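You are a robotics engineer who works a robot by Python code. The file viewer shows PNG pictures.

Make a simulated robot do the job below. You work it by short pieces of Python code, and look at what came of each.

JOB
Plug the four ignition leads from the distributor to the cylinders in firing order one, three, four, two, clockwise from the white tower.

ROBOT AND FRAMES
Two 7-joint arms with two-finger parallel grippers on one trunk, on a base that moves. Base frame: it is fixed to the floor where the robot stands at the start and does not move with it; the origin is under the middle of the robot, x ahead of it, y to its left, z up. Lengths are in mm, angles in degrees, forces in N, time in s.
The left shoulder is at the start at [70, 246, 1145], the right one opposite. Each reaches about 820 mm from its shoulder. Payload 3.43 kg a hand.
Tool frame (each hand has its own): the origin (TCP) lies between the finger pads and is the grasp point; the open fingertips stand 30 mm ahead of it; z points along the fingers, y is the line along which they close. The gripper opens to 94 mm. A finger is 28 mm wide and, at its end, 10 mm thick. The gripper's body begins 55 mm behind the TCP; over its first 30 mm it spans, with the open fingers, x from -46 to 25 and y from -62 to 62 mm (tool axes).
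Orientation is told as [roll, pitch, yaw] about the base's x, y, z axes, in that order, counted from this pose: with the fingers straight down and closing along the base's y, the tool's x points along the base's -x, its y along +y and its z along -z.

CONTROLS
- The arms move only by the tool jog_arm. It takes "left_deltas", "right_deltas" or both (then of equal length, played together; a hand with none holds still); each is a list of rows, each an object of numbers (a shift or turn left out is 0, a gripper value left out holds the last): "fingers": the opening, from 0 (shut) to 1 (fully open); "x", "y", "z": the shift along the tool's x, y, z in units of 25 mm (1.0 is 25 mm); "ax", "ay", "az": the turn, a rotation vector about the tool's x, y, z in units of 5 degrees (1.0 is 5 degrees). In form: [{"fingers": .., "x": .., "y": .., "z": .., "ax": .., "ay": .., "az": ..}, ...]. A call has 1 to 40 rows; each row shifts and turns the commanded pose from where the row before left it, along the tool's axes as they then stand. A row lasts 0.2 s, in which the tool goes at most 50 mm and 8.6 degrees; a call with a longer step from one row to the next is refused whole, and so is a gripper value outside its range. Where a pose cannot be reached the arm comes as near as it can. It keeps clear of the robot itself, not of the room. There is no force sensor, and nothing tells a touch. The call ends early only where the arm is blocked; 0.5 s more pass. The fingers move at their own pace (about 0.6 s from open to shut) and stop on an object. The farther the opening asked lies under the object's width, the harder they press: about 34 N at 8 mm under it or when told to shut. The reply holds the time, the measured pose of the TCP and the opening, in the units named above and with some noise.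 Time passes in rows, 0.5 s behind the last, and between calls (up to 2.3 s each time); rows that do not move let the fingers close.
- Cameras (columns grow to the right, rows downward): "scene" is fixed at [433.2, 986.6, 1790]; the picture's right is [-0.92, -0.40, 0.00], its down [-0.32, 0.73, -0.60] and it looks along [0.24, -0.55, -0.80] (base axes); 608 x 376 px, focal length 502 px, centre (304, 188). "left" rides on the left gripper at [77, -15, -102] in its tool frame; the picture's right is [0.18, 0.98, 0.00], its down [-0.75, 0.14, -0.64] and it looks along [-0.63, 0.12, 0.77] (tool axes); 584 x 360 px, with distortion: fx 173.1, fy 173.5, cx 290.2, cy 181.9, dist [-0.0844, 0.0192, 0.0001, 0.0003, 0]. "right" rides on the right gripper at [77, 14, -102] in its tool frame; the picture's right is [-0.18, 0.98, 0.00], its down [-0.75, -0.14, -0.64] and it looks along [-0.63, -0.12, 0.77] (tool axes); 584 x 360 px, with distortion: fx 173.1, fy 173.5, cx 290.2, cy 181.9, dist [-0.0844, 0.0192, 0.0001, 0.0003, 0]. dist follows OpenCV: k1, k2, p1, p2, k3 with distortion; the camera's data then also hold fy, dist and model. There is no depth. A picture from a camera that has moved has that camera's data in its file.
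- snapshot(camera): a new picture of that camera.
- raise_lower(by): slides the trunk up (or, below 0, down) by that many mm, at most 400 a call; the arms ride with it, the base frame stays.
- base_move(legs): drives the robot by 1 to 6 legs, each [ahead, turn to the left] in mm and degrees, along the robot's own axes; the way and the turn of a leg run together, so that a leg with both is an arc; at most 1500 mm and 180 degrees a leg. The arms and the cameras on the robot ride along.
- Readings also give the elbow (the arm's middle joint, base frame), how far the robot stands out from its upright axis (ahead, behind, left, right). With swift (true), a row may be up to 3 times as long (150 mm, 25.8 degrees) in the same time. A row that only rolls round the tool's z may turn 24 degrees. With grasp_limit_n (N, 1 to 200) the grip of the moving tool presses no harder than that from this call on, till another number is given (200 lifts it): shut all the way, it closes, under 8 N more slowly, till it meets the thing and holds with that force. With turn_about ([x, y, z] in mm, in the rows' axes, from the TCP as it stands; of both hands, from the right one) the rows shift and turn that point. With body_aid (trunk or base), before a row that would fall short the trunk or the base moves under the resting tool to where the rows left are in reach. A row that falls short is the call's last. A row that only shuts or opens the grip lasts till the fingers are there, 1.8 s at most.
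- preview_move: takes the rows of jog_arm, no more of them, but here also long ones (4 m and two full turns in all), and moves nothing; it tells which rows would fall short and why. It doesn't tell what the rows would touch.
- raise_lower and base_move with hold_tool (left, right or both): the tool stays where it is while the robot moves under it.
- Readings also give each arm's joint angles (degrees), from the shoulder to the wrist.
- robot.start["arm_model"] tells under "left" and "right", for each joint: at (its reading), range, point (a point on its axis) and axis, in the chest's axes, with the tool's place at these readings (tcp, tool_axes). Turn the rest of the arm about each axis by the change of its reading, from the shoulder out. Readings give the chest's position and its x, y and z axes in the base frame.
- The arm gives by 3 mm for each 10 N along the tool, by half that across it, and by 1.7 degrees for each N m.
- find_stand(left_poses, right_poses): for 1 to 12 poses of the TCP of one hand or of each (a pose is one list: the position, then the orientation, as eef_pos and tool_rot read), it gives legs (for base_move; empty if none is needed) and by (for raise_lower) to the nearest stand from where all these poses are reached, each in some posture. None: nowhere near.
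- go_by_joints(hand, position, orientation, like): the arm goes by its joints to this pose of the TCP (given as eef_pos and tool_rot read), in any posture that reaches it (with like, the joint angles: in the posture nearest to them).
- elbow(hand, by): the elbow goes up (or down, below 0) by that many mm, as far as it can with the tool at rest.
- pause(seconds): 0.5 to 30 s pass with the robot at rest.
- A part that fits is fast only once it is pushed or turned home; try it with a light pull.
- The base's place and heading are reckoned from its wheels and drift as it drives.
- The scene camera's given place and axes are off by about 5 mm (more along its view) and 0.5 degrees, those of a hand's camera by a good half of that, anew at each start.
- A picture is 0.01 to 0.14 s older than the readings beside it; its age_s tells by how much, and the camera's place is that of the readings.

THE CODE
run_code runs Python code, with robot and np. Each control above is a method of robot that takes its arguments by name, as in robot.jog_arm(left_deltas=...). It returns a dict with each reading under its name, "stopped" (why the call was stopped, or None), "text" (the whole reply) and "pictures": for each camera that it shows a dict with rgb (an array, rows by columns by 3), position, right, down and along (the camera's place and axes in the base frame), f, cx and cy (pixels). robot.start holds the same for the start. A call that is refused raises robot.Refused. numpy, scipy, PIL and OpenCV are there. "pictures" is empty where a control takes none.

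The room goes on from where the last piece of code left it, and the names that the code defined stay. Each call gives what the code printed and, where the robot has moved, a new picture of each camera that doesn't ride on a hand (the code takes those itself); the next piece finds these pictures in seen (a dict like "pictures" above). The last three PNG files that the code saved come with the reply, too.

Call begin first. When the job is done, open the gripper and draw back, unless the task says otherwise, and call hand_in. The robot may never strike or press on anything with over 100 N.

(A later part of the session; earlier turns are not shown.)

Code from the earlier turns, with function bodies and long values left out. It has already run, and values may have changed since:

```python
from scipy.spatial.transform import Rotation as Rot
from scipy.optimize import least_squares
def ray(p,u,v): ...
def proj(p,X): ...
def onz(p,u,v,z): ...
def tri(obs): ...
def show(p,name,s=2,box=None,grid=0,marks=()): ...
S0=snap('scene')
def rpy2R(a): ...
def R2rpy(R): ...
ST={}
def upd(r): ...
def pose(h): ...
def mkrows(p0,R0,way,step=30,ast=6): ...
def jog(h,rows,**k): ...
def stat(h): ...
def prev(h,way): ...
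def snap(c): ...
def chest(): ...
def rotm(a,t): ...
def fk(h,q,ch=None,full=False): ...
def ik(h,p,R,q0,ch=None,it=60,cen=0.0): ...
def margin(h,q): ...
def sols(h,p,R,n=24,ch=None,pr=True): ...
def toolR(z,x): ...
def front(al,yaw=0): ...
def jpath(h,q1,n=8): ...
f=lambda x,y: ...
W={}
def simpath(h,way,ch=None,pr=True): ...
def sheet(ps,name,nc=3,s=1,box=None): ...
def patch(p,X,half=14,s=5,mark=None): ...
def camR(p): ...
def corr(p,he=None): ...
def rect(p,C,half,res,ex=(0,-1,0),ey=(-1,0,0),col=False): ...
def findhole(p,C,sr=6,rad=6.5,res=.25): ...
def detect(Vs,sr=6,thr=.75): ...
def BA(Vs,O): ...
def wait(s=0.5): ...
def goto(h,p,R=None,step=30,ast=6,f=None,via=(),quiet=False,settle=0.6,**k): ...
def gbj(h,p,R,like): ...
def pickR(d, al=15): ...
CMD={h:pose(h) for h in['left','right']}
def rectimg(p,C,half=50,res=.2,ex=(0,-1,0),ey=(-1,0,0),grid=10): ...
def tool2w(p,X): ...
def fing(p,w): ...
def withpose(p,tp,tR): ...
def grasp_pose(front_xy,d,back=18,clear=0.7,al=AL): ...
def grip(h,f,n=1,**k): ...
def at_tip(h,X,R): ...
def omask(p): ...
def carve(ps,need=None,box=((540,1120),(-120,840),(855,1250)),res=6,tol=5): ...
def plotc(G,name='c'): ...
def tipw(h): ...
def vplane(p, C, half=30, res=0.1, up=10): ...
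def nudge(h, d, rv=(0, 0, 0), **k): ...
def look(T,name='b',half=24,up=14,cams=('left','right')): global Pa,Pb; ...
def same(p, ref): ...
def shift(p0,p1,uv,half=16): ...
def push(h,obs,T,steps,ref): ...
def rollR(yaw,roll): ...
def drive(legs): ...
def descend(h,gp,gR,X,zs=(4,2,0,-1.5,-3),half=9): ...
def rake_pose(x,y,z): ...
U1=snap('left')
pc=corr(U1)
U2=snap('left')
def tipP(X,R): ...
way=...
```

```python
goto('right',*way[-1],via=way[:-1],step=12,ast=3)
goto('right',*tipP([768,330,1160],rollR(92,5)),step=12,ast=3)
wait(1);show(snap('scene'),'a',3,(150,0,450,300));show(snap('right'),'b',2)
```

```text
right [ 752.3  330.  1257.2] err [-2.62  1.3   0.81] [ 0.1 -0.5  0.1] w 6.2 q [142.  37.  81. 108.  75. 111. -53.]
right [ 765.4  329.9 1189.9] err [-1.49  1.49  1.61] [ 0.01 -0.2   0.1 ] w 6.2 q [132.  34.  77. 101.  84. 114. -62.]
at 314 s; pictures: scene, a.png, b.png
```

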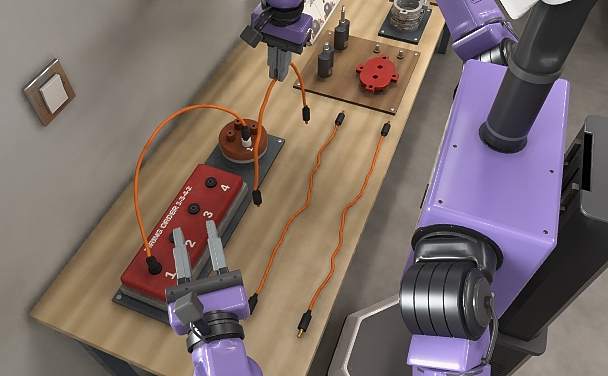

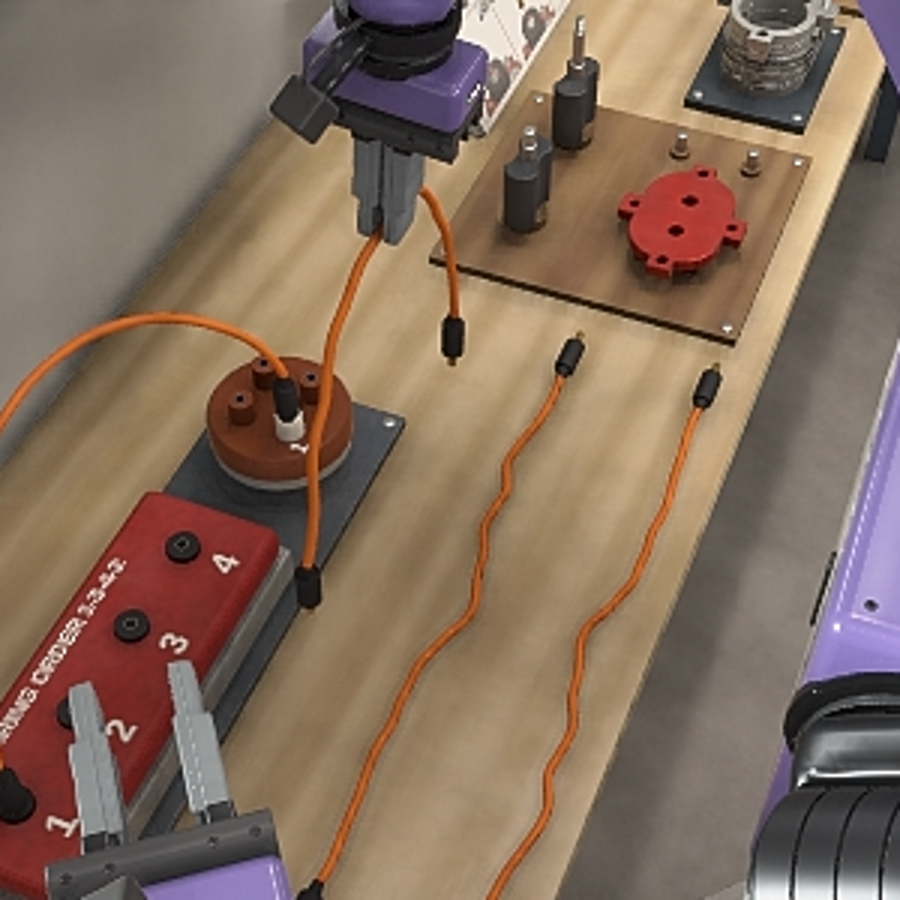

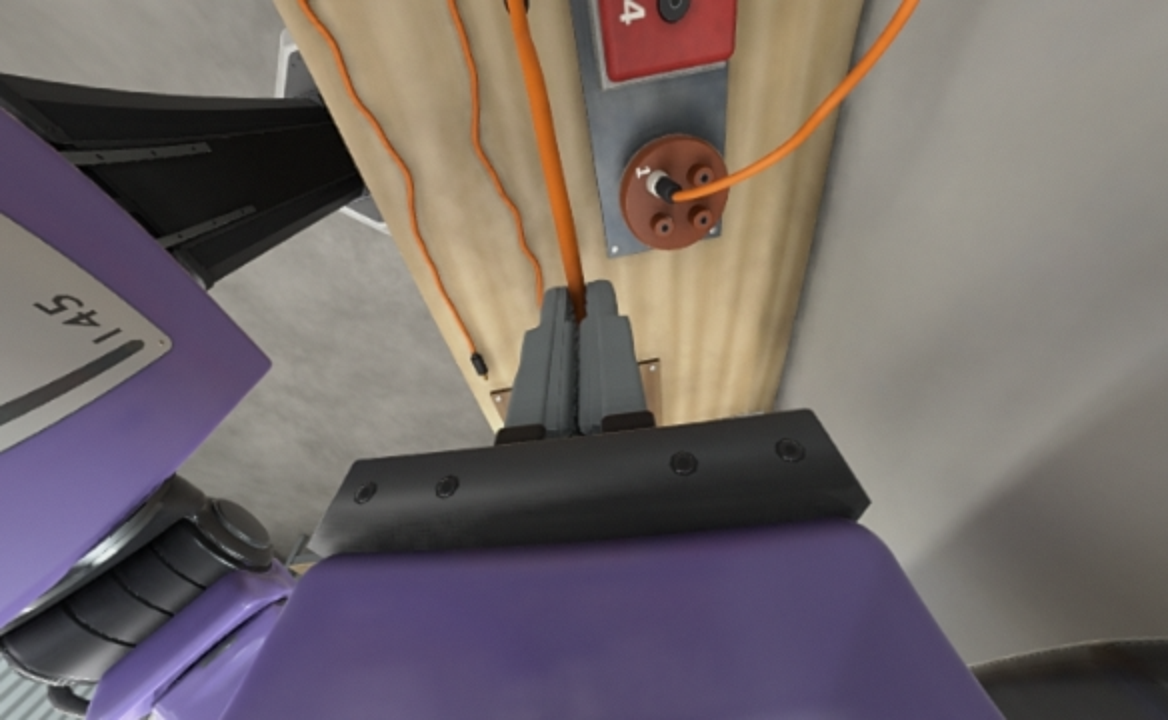

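```python
for u,v in[(300.7,121),(253,203)]:
    o,d=ray(S0,u,v);print([np.round(o+d*(x-o[0])/d[0]) for x in(765,785)])
Rl=rollR(92,0)
ims=[]
for X in ([764,330,1110],[762,375,1075],[762,385,1030],[762,365,980]):
    goto('right',*tipP(X,Rl),step=8,quiet=True);ims.append(snap('scene'))
sheet(ims,'a',2,2,(170,40,400,340))
```

```text
[array([765., 251., 976.]), array([785., 207., 927.])]
[array([765., 489., 962.]), array([785., 459., 912.])]
at 326 s; pictures: scene, a.png
```

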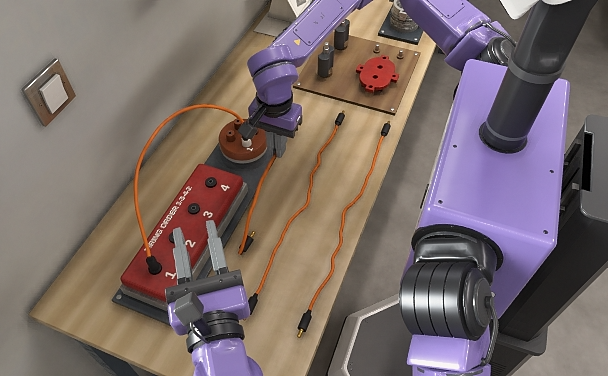

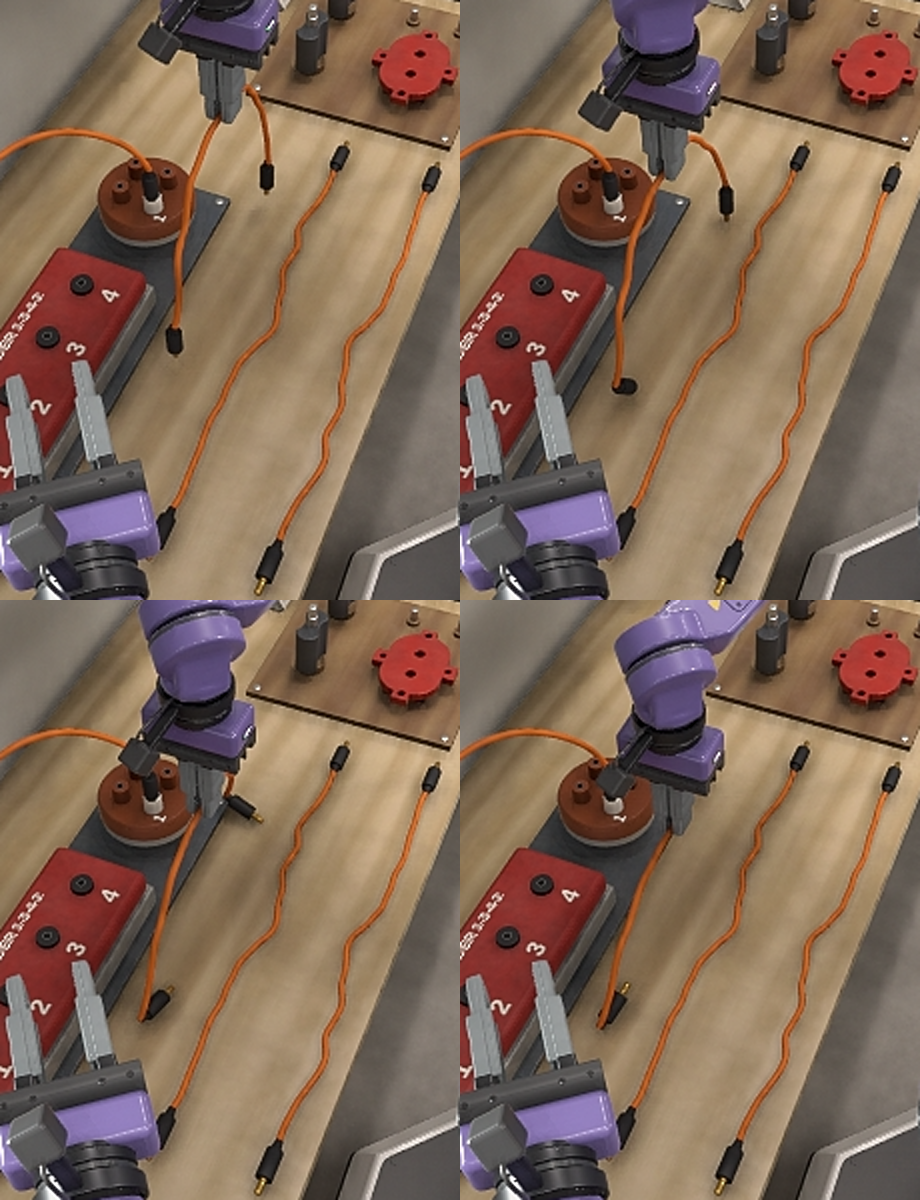

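```python
way=[([740,730,1150],front(35,-50)),([700,640,1060],front(50,-45))]
if simpath('left',way): goto('left',*way[-1],via=way[:-1],step=20,ast=4,f=1)
P=snap('left');show(P,'a',2.5,grid=50);show(snap('right'),'b',2)
```

```text
[ 740.  730. 1150.] True 12 [123. 100.  76. 123. 103.  70. -51.] el [ 336.  940. 1150.]
[ 700.  640. 1060.] True 2 [114.  94.  75. 142.  78.  66. -18.] el [ 359.  942. 1164.]
left [ 700.  640. 1060.] err [-0.3  0.3 -0.6] [-0.34 -0.23 -0.06] w 94.0 q [130.  95.  60. 142.  76.  68. -18.]
at 331 s; pictures: scene, a.png, b.png
```

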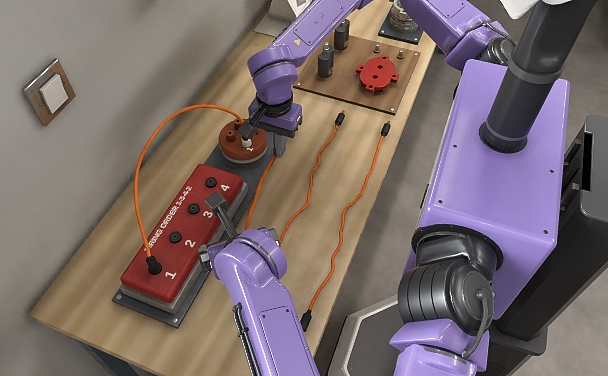

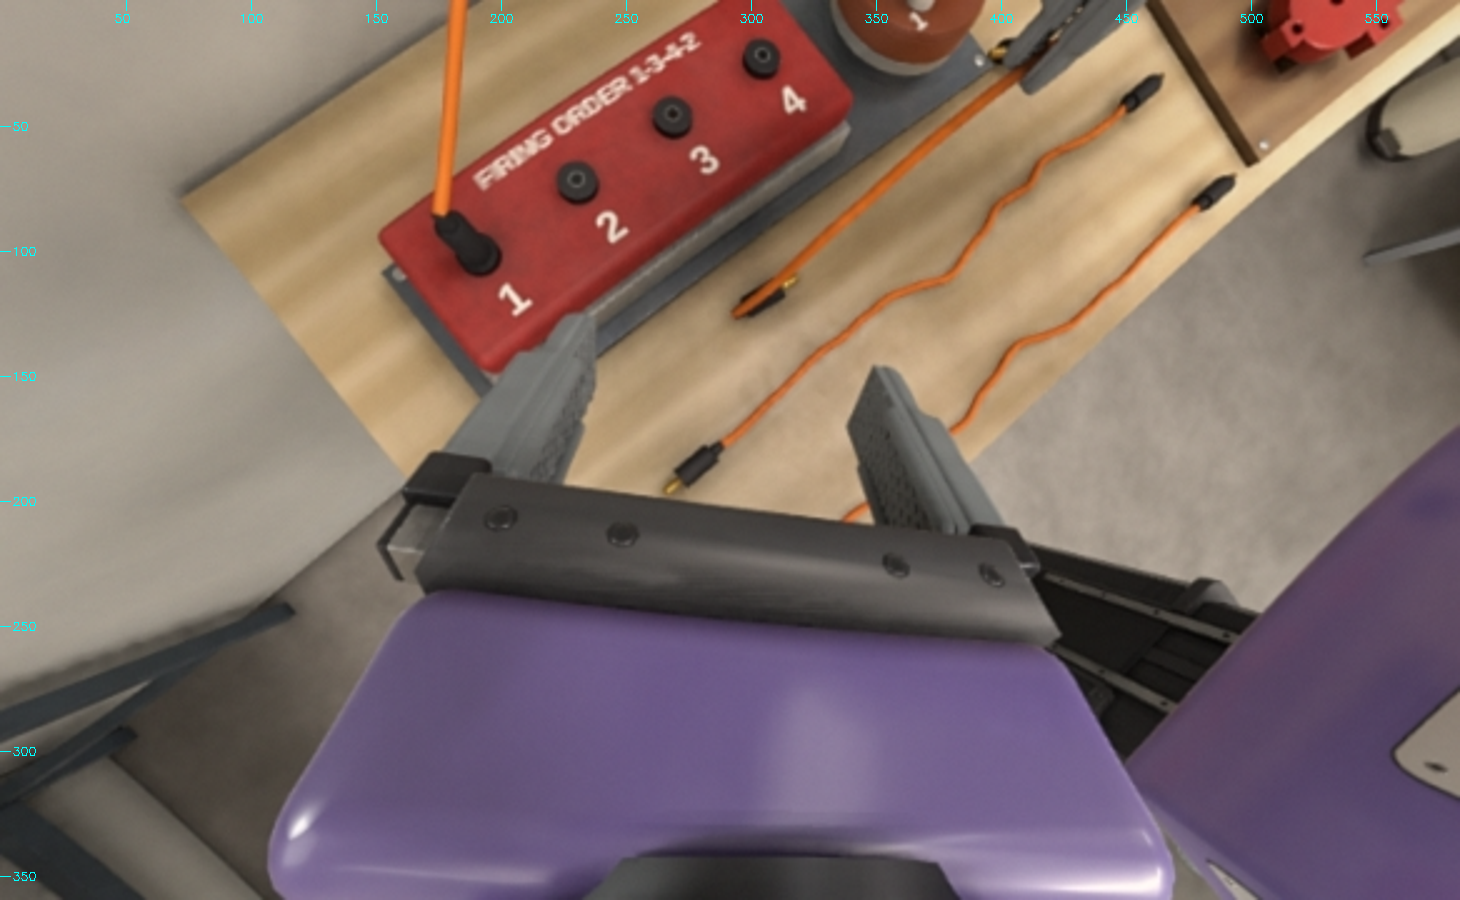

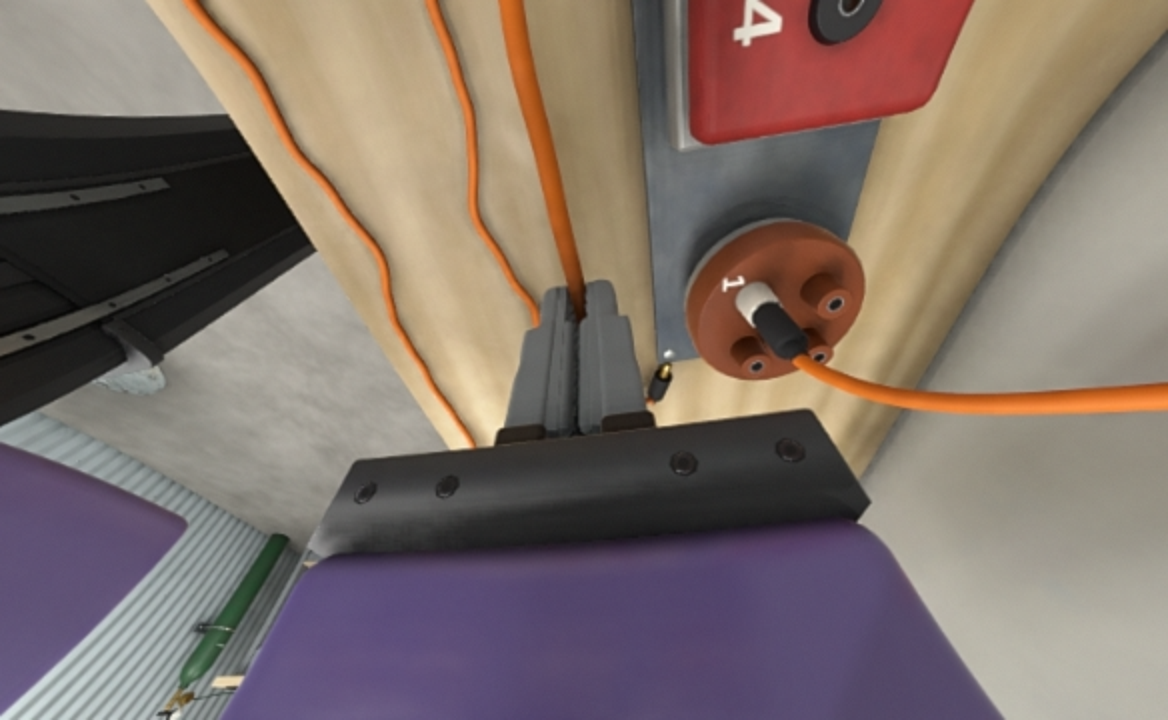

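```python
goto('left',[730,780,1120],front(60,-30),step=25)
ims=[]
for X in ([758,420,960],[756,460,920],[756,470,880]):
    goto('right',*tipP(X,Rl),step=8,quiet=True);ims.append(snap('scene'))
sheet(ims,'a',3,2.2,(170,40,400,340));show(snap('right'),'b',2)
```

```text
left [ 730.  780. 1120.] err [0.  0.5 2.2] [0.  0.  0.2] w 94.0 q [135.  95.  68. 123.  72.  97. -32.]
at 341 s; pictures: scene, a.png, b.png
```

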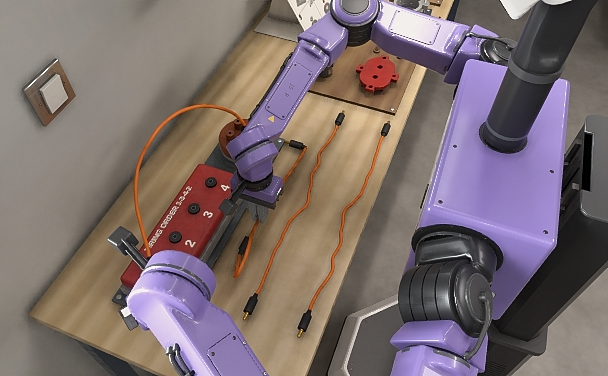

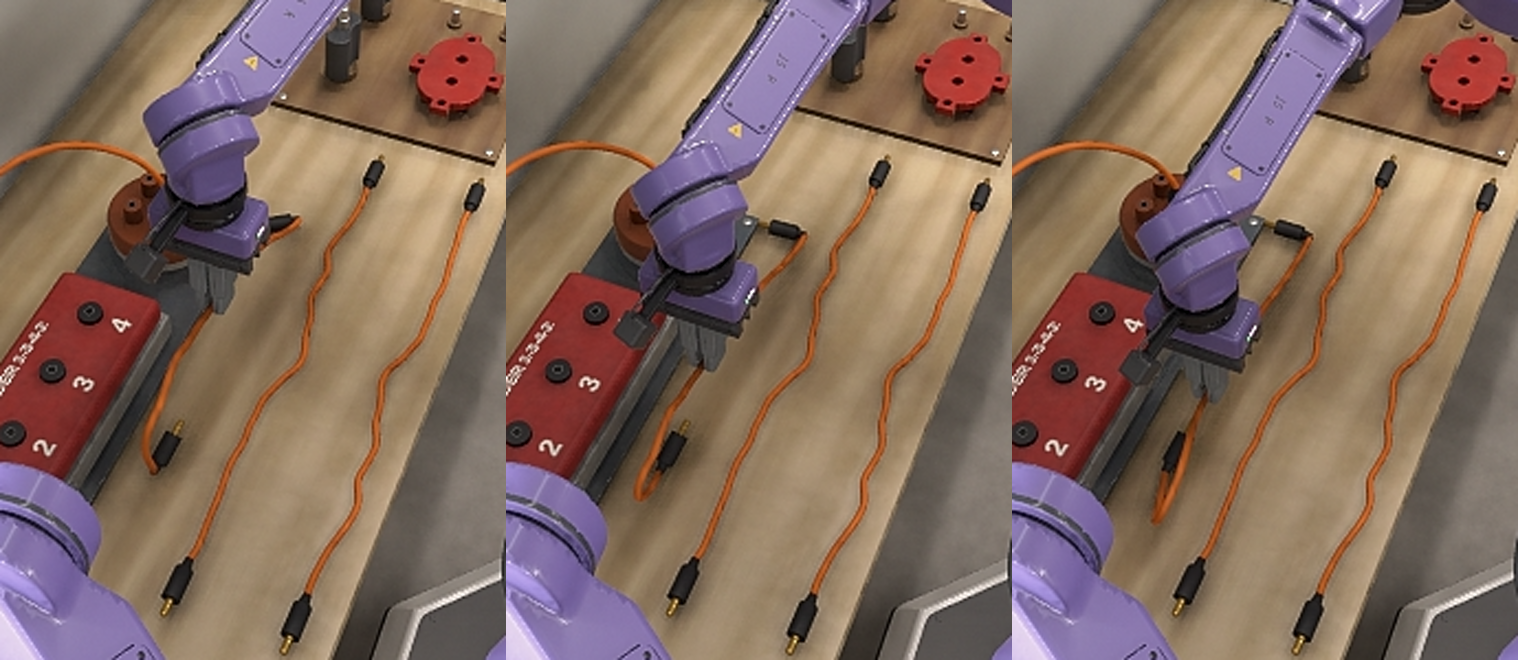

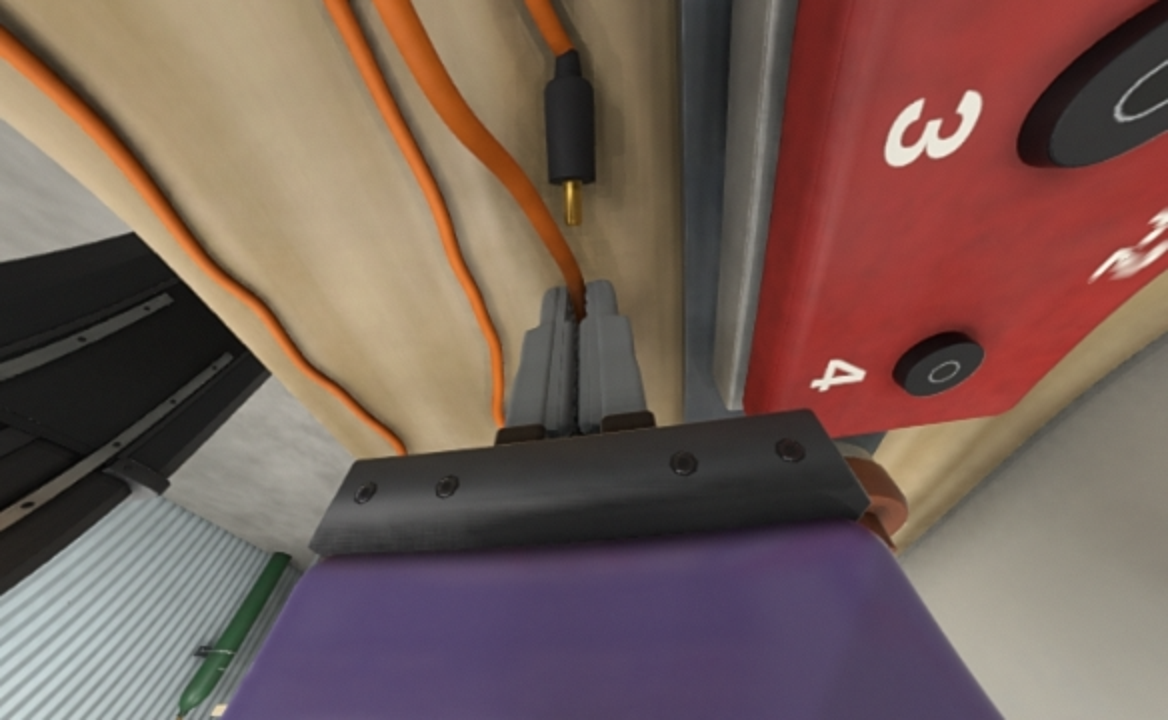

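```python
ims=[]
for X in ([756,460,1000],[756,480,1135],[756,470,1095],[756,400,1045],[756,350,980],[756,340,900]):
    goto('right',*tipP(X,Rl),step=10,quiet=True);ims.append(snap('scene'))
sheet(ims,'a',3,2,(170,40,400,340))
```

```text
at 359 s; pictures: scene, a.png
```

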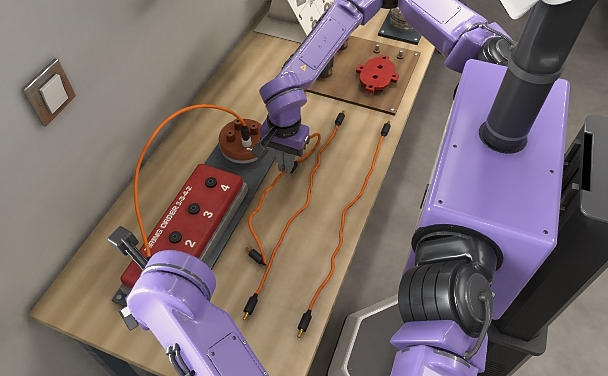

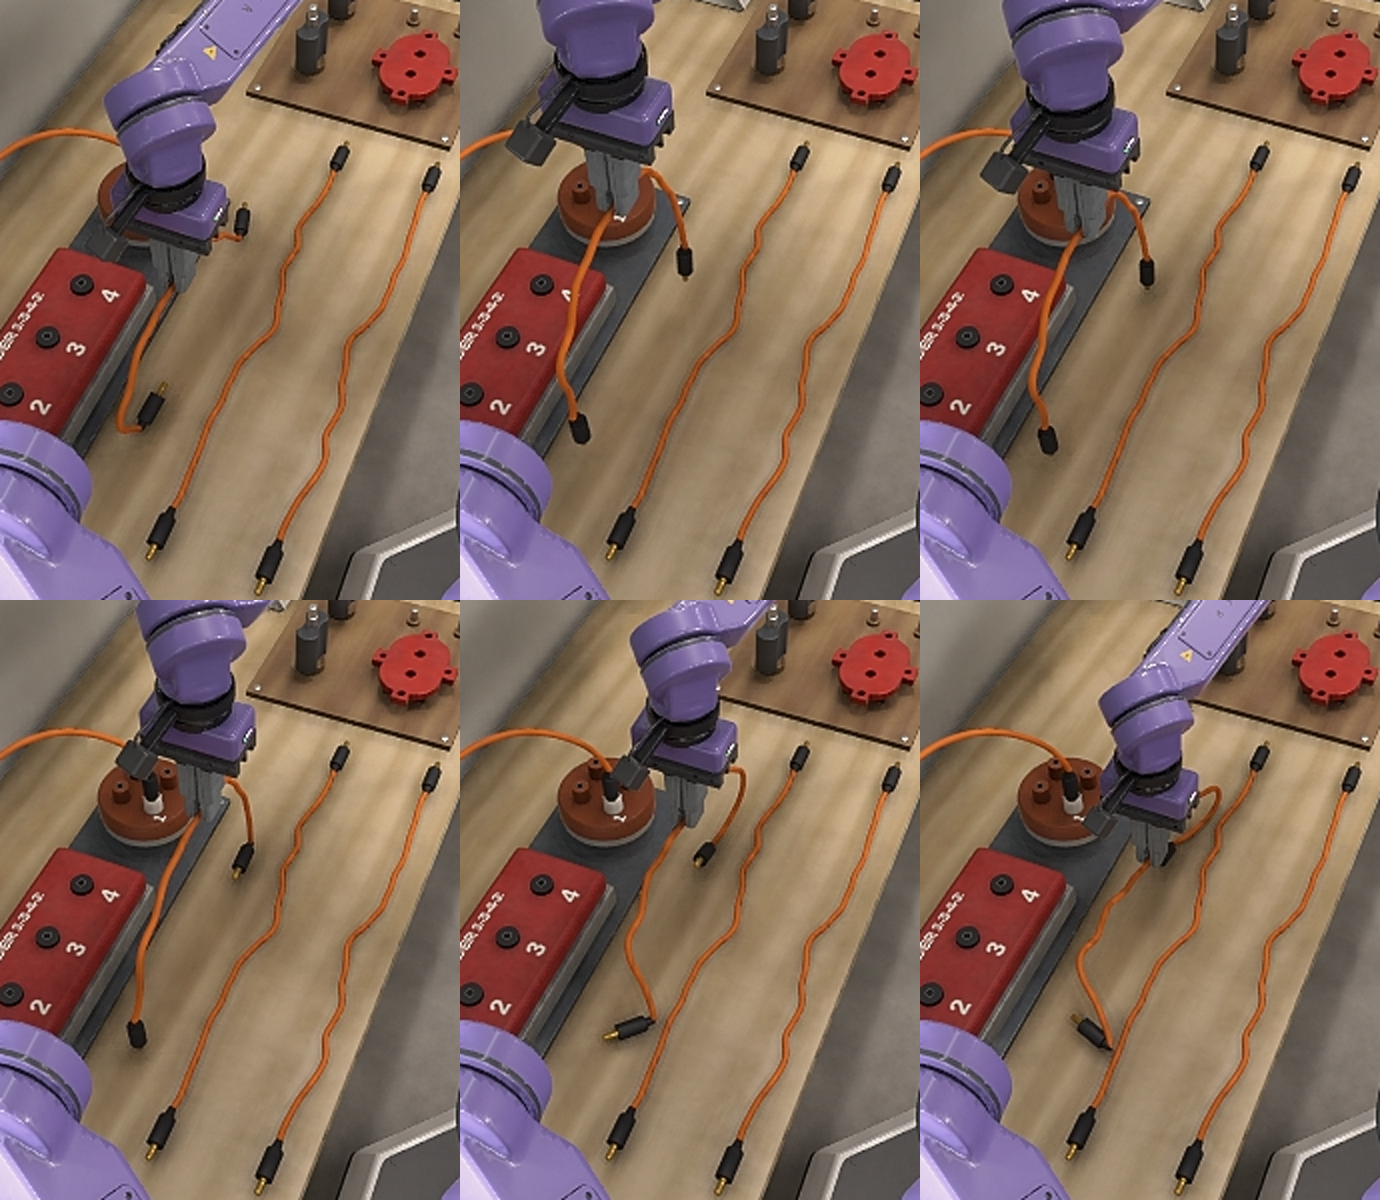

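```python
goto('right',*tipP([778,300,862],Rl),via=[tipP([770,310,885],Rl)],step=8)
grip('right',0.25,grasp_limit_n=200)
goto('right',*tipP([772,300,960],Rl),step=15)
goto('right',[760,230,980],front(70,92),f=0.6)
E1=snap('right');show(E1,'a',2.5,grid=50)
```

```text
right [778. 300. 892.] err [-1.2 -0.3  0.1] [ 0.01 -0.3   0.2 ] w 6.2 q [102.  38.  62. 109.  70.  80. -44.]
right width 23.0
right [772. 300. 990.] err [-1.9 -0.8 -0.7] [ 0.01 -0.3   0.2 ] w 23.0 q [114.  41.  66. 112.  76.  91. -50.]
right [760. 230. 980.] err [-1.1 -0.9  0.7] [-0.28 -0.48  0.03] w 56.6 q [110.  68.  67. 121.  84.  79. -63.]
at 368 s; pictures: scene, a.png
```

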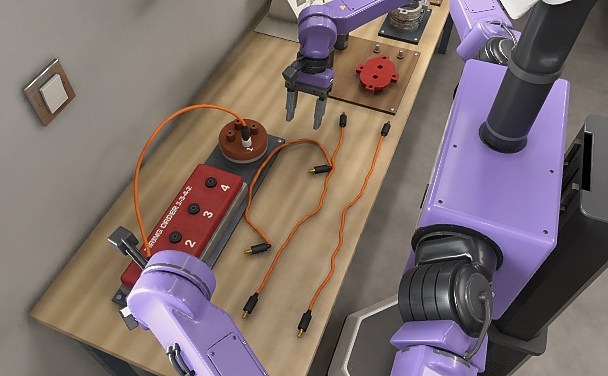

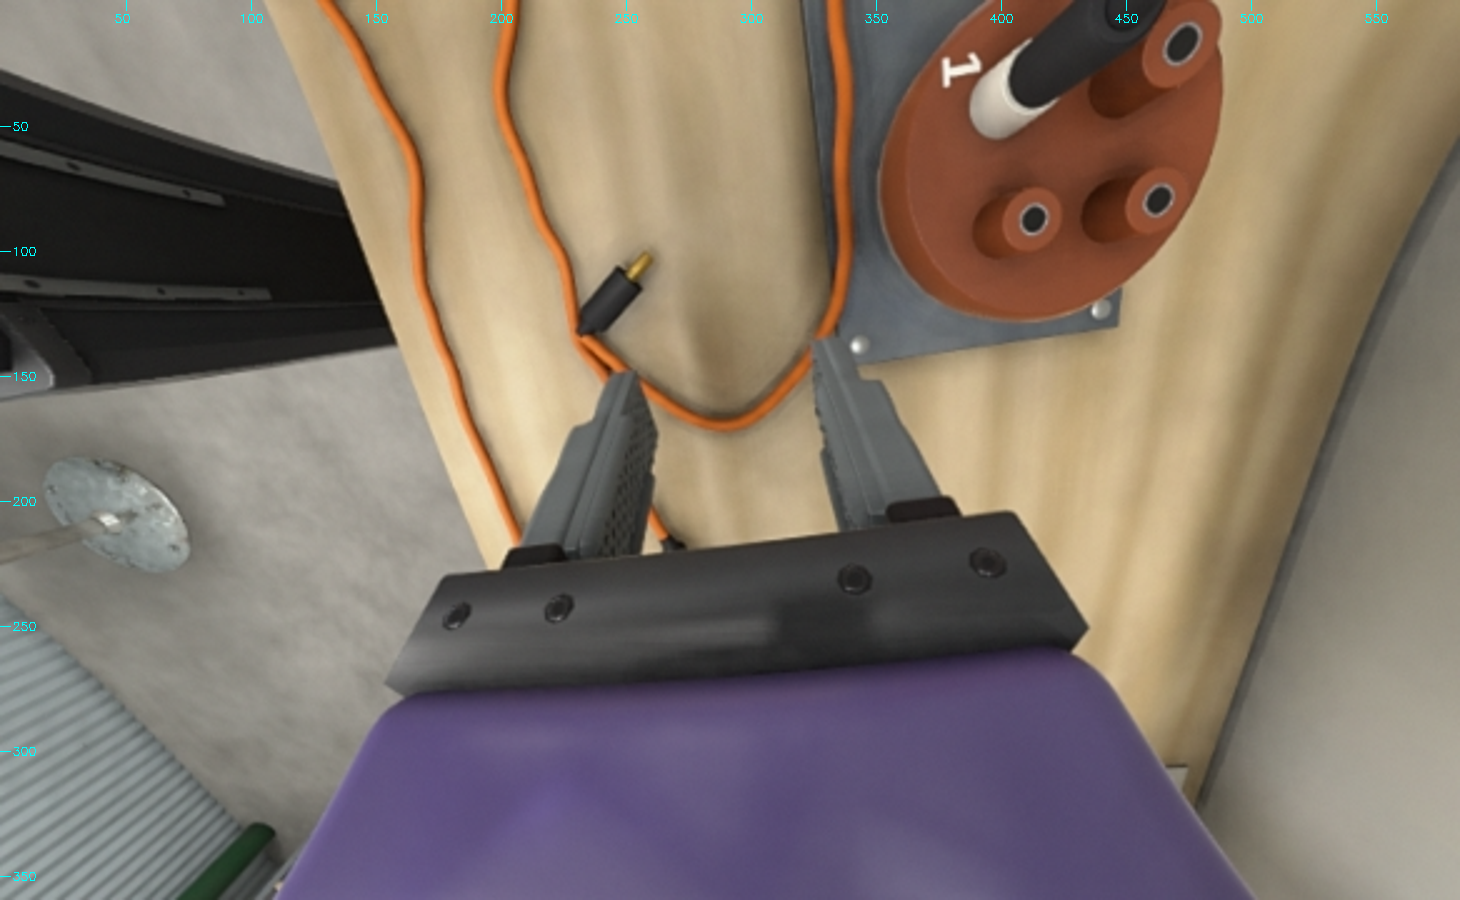

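```python
drive([[-70,0]])
upd(robot.raise_lower(by=1205-ST['chest position'][2]));wait(.6)
for h in('left','right'): CMD[h]=pose(h)
V3=[]
for p,R in [([830,210,1010],front(55,60)),([840,225,1000],front(70,85)),([810,270,1010],front(50,10))]:
    if simpath('right',[(p,R)],pr=False): goto('right',p,R); V3.append(snap('right'))
for p,R in [([800,600,1020],front(50,0)),([830,520,1000],front(40,10)),([780,540,1010],front(60,-20))]:
    if simpath('left',[(p,R)],pr=False): goto('left',p,R); V3.append(snap('left'))
sheet(V3,'a',3)
def rereg(Vs,ks,sr=6):
    O=[o for o in detect(Vs,sr) if o[1] in ks]
    c=np.array([880,450,0.])
    def T(x,X): return Rot.from_euler('z',x[3],degrees=True).apply(X-c)+c+x[:3]
    pcs=[corr(p) for p in Vs]
    res=lambda x:np.r_[np.concatenate([proj(pcs[vi],T(x,W[k]))-uv for vi,k,uv,s in O]),x[2]*1.5]
    s=least_squares(res,np.zeros(4),loss='soft_l1',f_scale=.5);print(len(O),s.x,np.abs(s.fun).mean())
    for (vi,k,uv,_),e in zip(O,s.fun[:-1].reshape(-1,2)): print(vi,k,e,end=' | ')
    return {k:T(s.x,W[k]) for k in W}
Wn=rereg(V3,['c2','c3','c4','t2','t3','t4'])
```

```text
[242.2, 398.3, 3.6] [239.7, 396.0, 1167.2]
right [ 830.  210. 1010.] err [-1.1 -1.3 -0.2] [-0.17 -0.09  0.19] w 56.6 q [101.  62.  71.  99.  94.  56. -42.]
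right [ 840.  225. 1000.] err [-0.4 -0.1 -0.8] [-0.1   0.01 -0.1 ] w 56.6 q [103.  46.  67.  83.  95.  77. -74.]
right [ 810.  270. 1010.] err [ 0.9 -0.1  1. ] [-0.12 -0.22  0.07] w 56.6 q [105.  51.  66. 118.  34.  68.  56.]
left [ 800.  600. 1020.] err [-1.1  0.6  0.2] [-0.08 -0.3   0.04] w 94.0 q [111.  48.  60. 116.  38.  66.  60.]
left [ 830.  520. 1000.] err [-1.6 -0.8  0.1] [ 0.21 -0.07 -0.07] w 94.0 q [105.  27.  61. 106.  20.  79.  81.]
left [ 780.  540. 1010.] err [-2.5  0.  -1.4] [-0.14 -0.38 -0.1 ] w 94.0 q [110.  43.  63. 112.  58.  60.  36.]
22 [-0.78  1.64  0.22 -0.07] 0.4445873131536424
0 t3 [0.38 0.01] | 0 t4 [0.29 0.21] | 0 t2 [0.17 0.26] | 1 t3 [ 1.04 -0.39] | 1 t4 [ 0.9  -0.25] | 1 t2 [ 0.87 -0.39] | 2 c3 [-0.68  0.26] | 2 c4 [-0.3   0.48] | 2 t3 [-0.23  1.04] | 2 t4 [-0.19  1.28] | 2 t2 [-0.29  1.19] | 3 c2 [ 0.26 -0.6 ] | 3 c3 [ 0.38 -0.29] | 3 c4 [ 0.04 -0.16] | 3 t3 [0.29 0.37] | 4 c3 [ 0.22 -0.41] | 4 t3 [-0.51  0.07] | 4 t4 [-0.51 -0.04] | 5 c2 [ 0.98 -0.07] | 5 c3 [0.89 0.16] | 5 c4 [0.56 0.43] | 5 t3 [-0.22  1.12] |
at 387 s; pictures: scene, a.png
```

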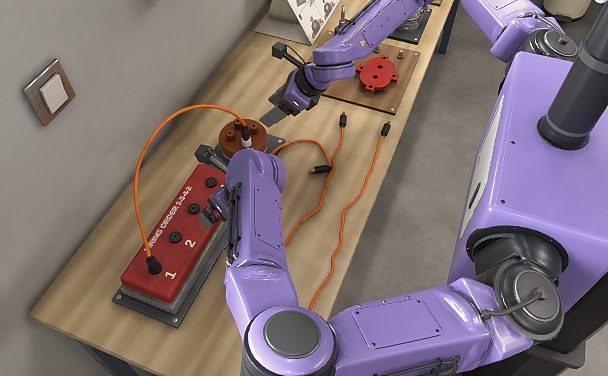

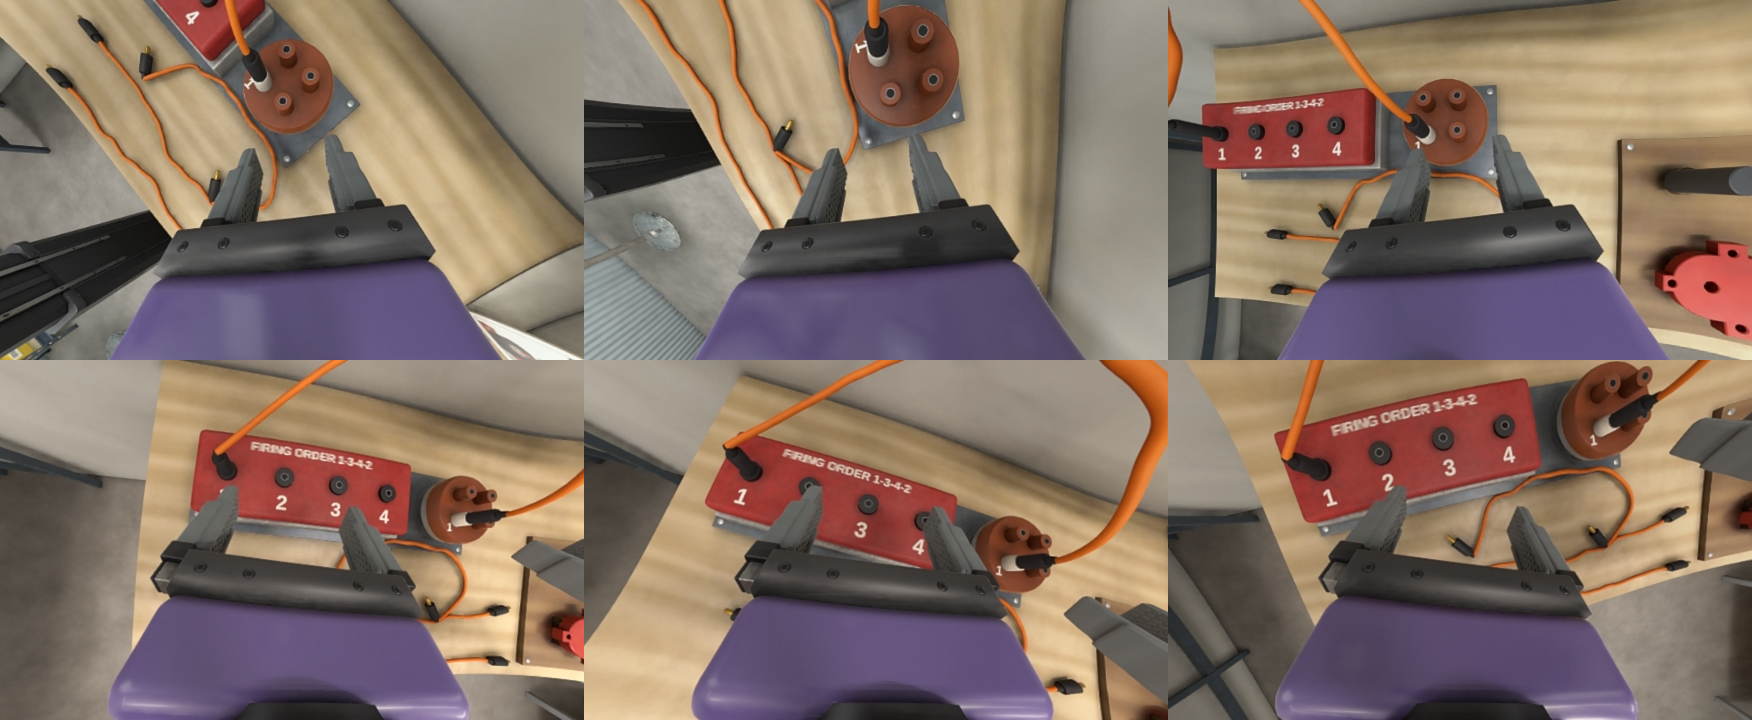

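```python
W.update(Wn)
goto('left',[760,680,1100],front(55,0),step=25)
way=[([740,260,990],front(60,-10)),([715,270,945],front(62,-30))]
if simpath('right',way): goto('right',*way[-1],via=way[:-1],f=0.8)
E2=snap('right');show(E2,'a',2,grid=50)
sheet([rectimg(q,[705,275,862],45,.18) for q in (E2,V3[1])],'b',2)
```

```text
left [ 760.  680. 1100.] err [ 0.2 -1.6  0.6] [ 0.16 -0.   -0.29] w 94.0 q [127.  65.  59. 121.  55.  75.  34.]
[740. 260. 990.] True 19 [106.  49.  65. 125.  34.  89.  70.] el [ 546.  -30. 1247.]
[715. 270. 945.] True 21 [100.  40.  65. 121.  30. 100.  89.] el [ 575.    6. 1229.]
right [715. 270. 945.] err [ 0.7 -1.1  0.6] [ 0.03 -0.13 -0.05] w 75.2 q [100.  40.  65. 121.  30. 100.  90.]
at 392 s; pictures: scene, a.png, b.png
```

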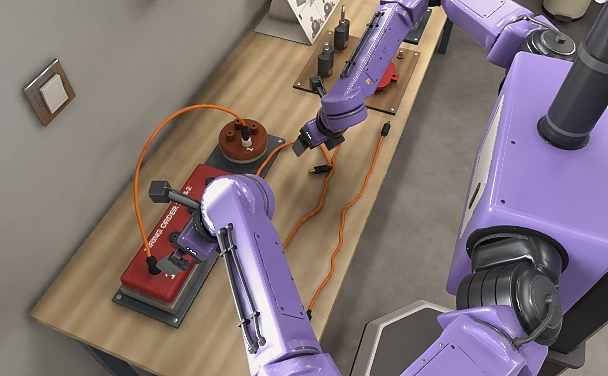

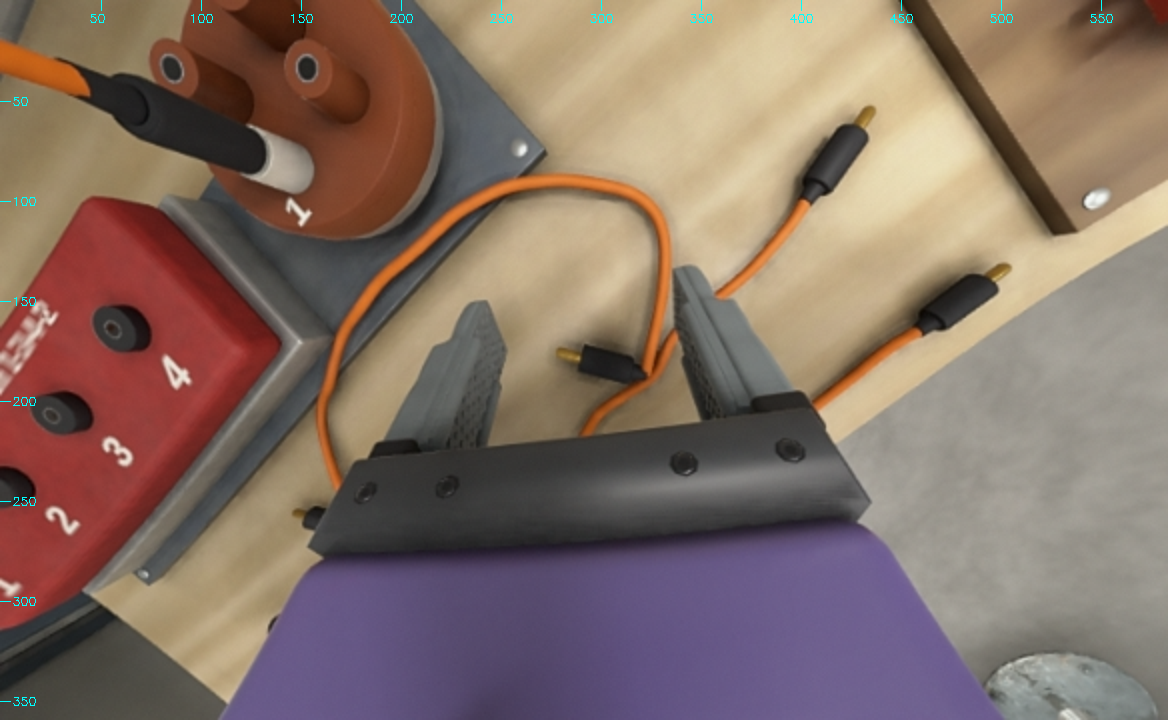

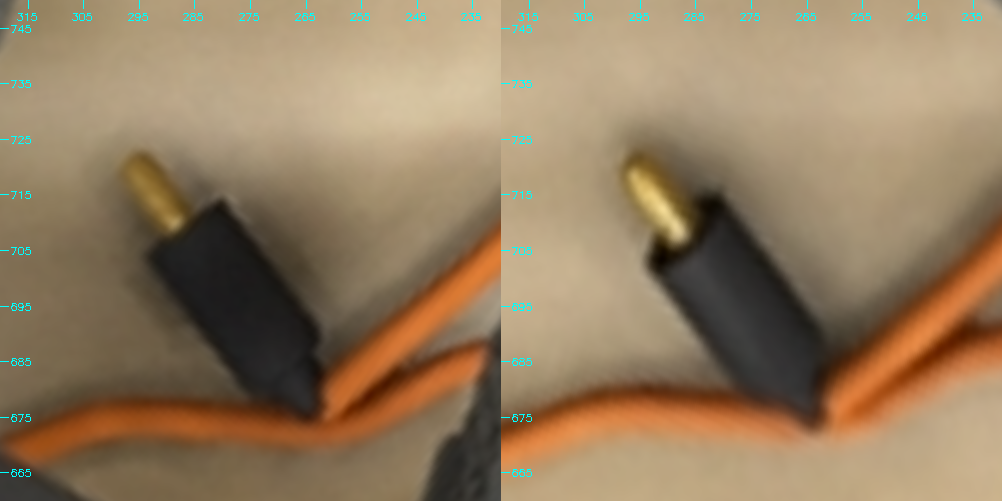

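```python
d=np.array([0.803,0.596,0]);Rp=front(90,36.6);cp=np.array([709.3,286.3,852.3])-4*d+[0,0,30]
way=[([712,280,945],front(85,36.6)),(cp+[0,0,25],Rp)]
simpath('right',way+[(cp,Rp),(cp+[20,-20,80],Rp),([775,150,960],front(90,-80)),([778,125,884],front(90,-88))])
goto('right',*way[-1],via=way[:-1],f=0.3)
E3=snap('right');sheet([rectimg(E3,[705,275,862],45,.18)],'b',1)
goto('right',cp,Rp,step=6)
E4=snap('right');grip('right',0);E5=snap('right')
sheet([E3,E4,E5],'a',3,4,(230,90,360,220))
```

```text
[712. 280. 945.] True 22 [102.  46.  66. 113.  66.  81.  11.] el [ 558.  -18. 1235.]
[706. 284. 907.] True 35 [ 98.  41.  64. 109.  66.  81.  10.] el [ 573.    2. 1221.]
[706. 284. 882.] True 37 [ 95.  40.  63. 107.  64.  78.  12.] el [ 576.    6. 1208.]
[726. 264. 962.] True 36 [104.  44.  66. 108.  70.  87.   2.] el [ 560.  -13. 1245.]
[775. 150. 960.] True 37 [98. 57. 72. 99. 65. 93. 97.] el [ 522.  -60. 1219.]
[778. 125. 884.] True 47 [ 89.  57.  71.  94.  64.  83. 105.] el [ 522.  -60. 1190.]
right [706.1 283.9 907.3] err [ 0.71 -2.42 -0.5 ] [ 0.24 -0.32 -0.1 ] w 28.4 q [ 99.  41.  63. 109.  66.  80.  11.]
right [706.1 283.9 882.3] err [ 0.31 -2.82  0.4 ] [ 0.24 -0.32 -0.1 ] w 28.4 q [ 96.  40.  62. 107.  65.  77.  12.]
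right width 15.5
at 400 s; pictures: scene, b.png, a.png
```

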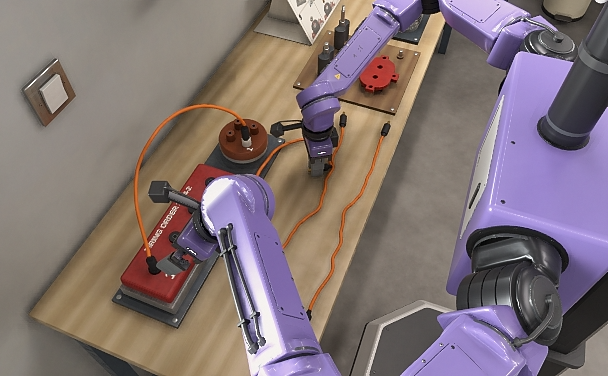

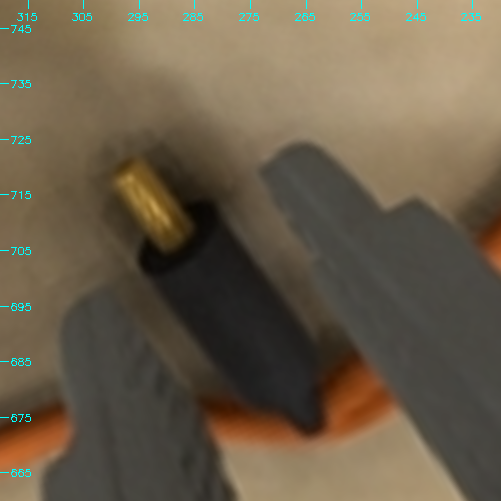

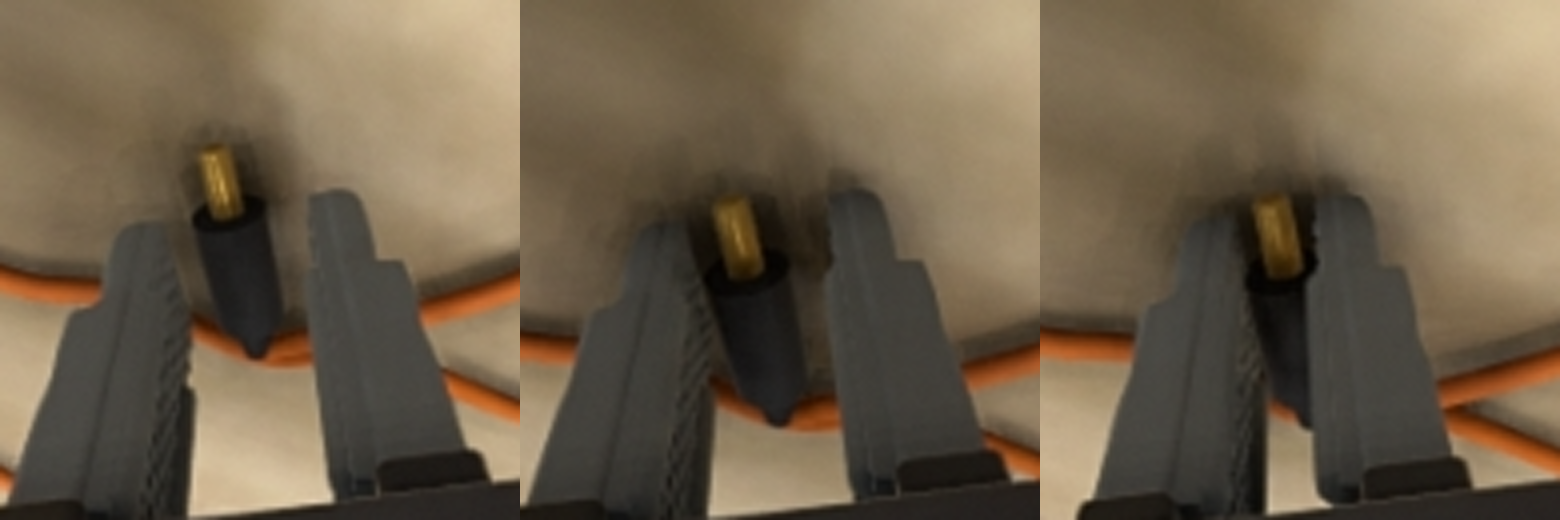

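```python
way=[(cp+[5,-5,40],Rp),(cp+[20,-30,85],Rp),([770,170,965],front(90,-70)),([776,125,915],front(90,-88)),([776,120,883],front(90,-88))]
goto('right',*way[-1],via=way[:-1],step=12,ast=5)
grip('right',0.33)
goto('right',[776,120,935],step=12)
goto('right',[770,125,930],front(75,10),f=0.8,ast=7)
E6=snap('right');show(E6,'a',2,grid=50);sheet([rectimg(E6,[776,130,862],45,.18)],'b',1)
```

```text
right [776. 120. 883.] err [ 1.1 -0.7 -0.2] [ 0.01 -0.3  -0.2 ] w 15.5 q [ 90.  58.  69.  94.  65.  82. 106.]
right width 31.2
right [776. 120. 935.] err [ 0.1 -0.9 -0.7] [ 0.01 -0.3  -0.2 ] w 31.2 q [ 96.  60.  69.  98.  65.  88. 103.]
right [770. 125. 930.] err [-0.8 -1.5  0.4] [-0.29 -0.05 -0.48] w 75.4 q [104.  67.  59. 111.  59.  70.  22.]
at 416 s; pictures: scene, a.png, b.png
```

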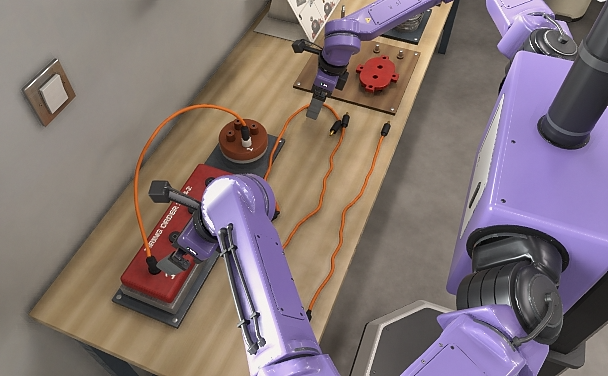

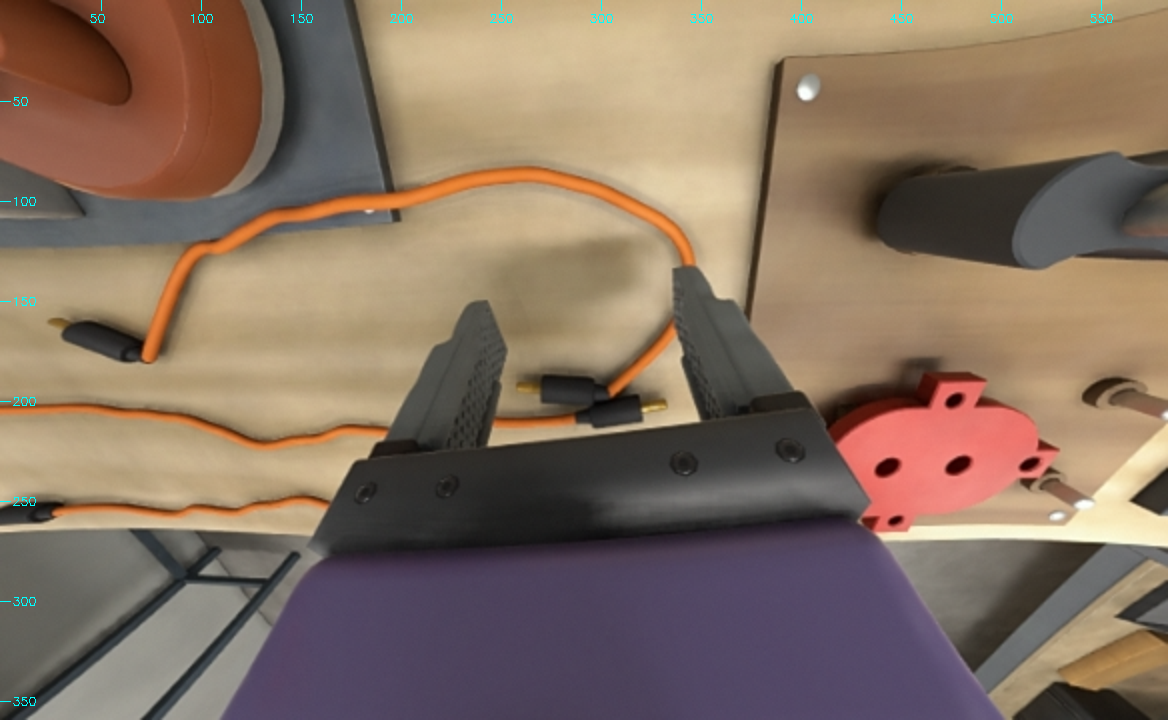

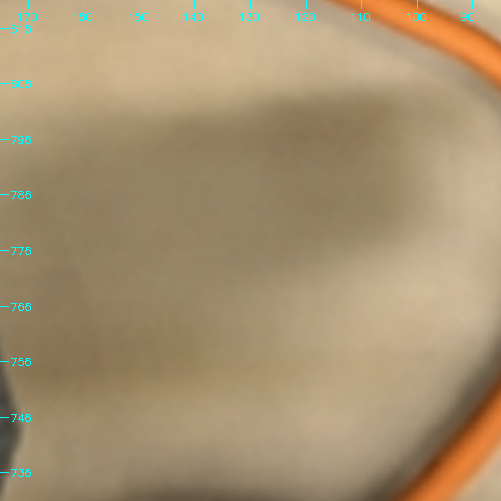

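```python
goto('right',[715,140,935],front(62,0),f=1)
E7=snap('right');show(E7,'a',2,grid=50);sheet([rectimg(q,[720,130,862],60,.2) for q in(E7,E6)],'b',2)
```

```text
right [715. 140. 935.] err [-0.5 -2.  -1. ] [ 0.18 -0.   -0.31] w 94.1 q [104.  78.  56. 131.  32.  70.  50.]
at 418 s; pictures: scene, a.png, b.png
```

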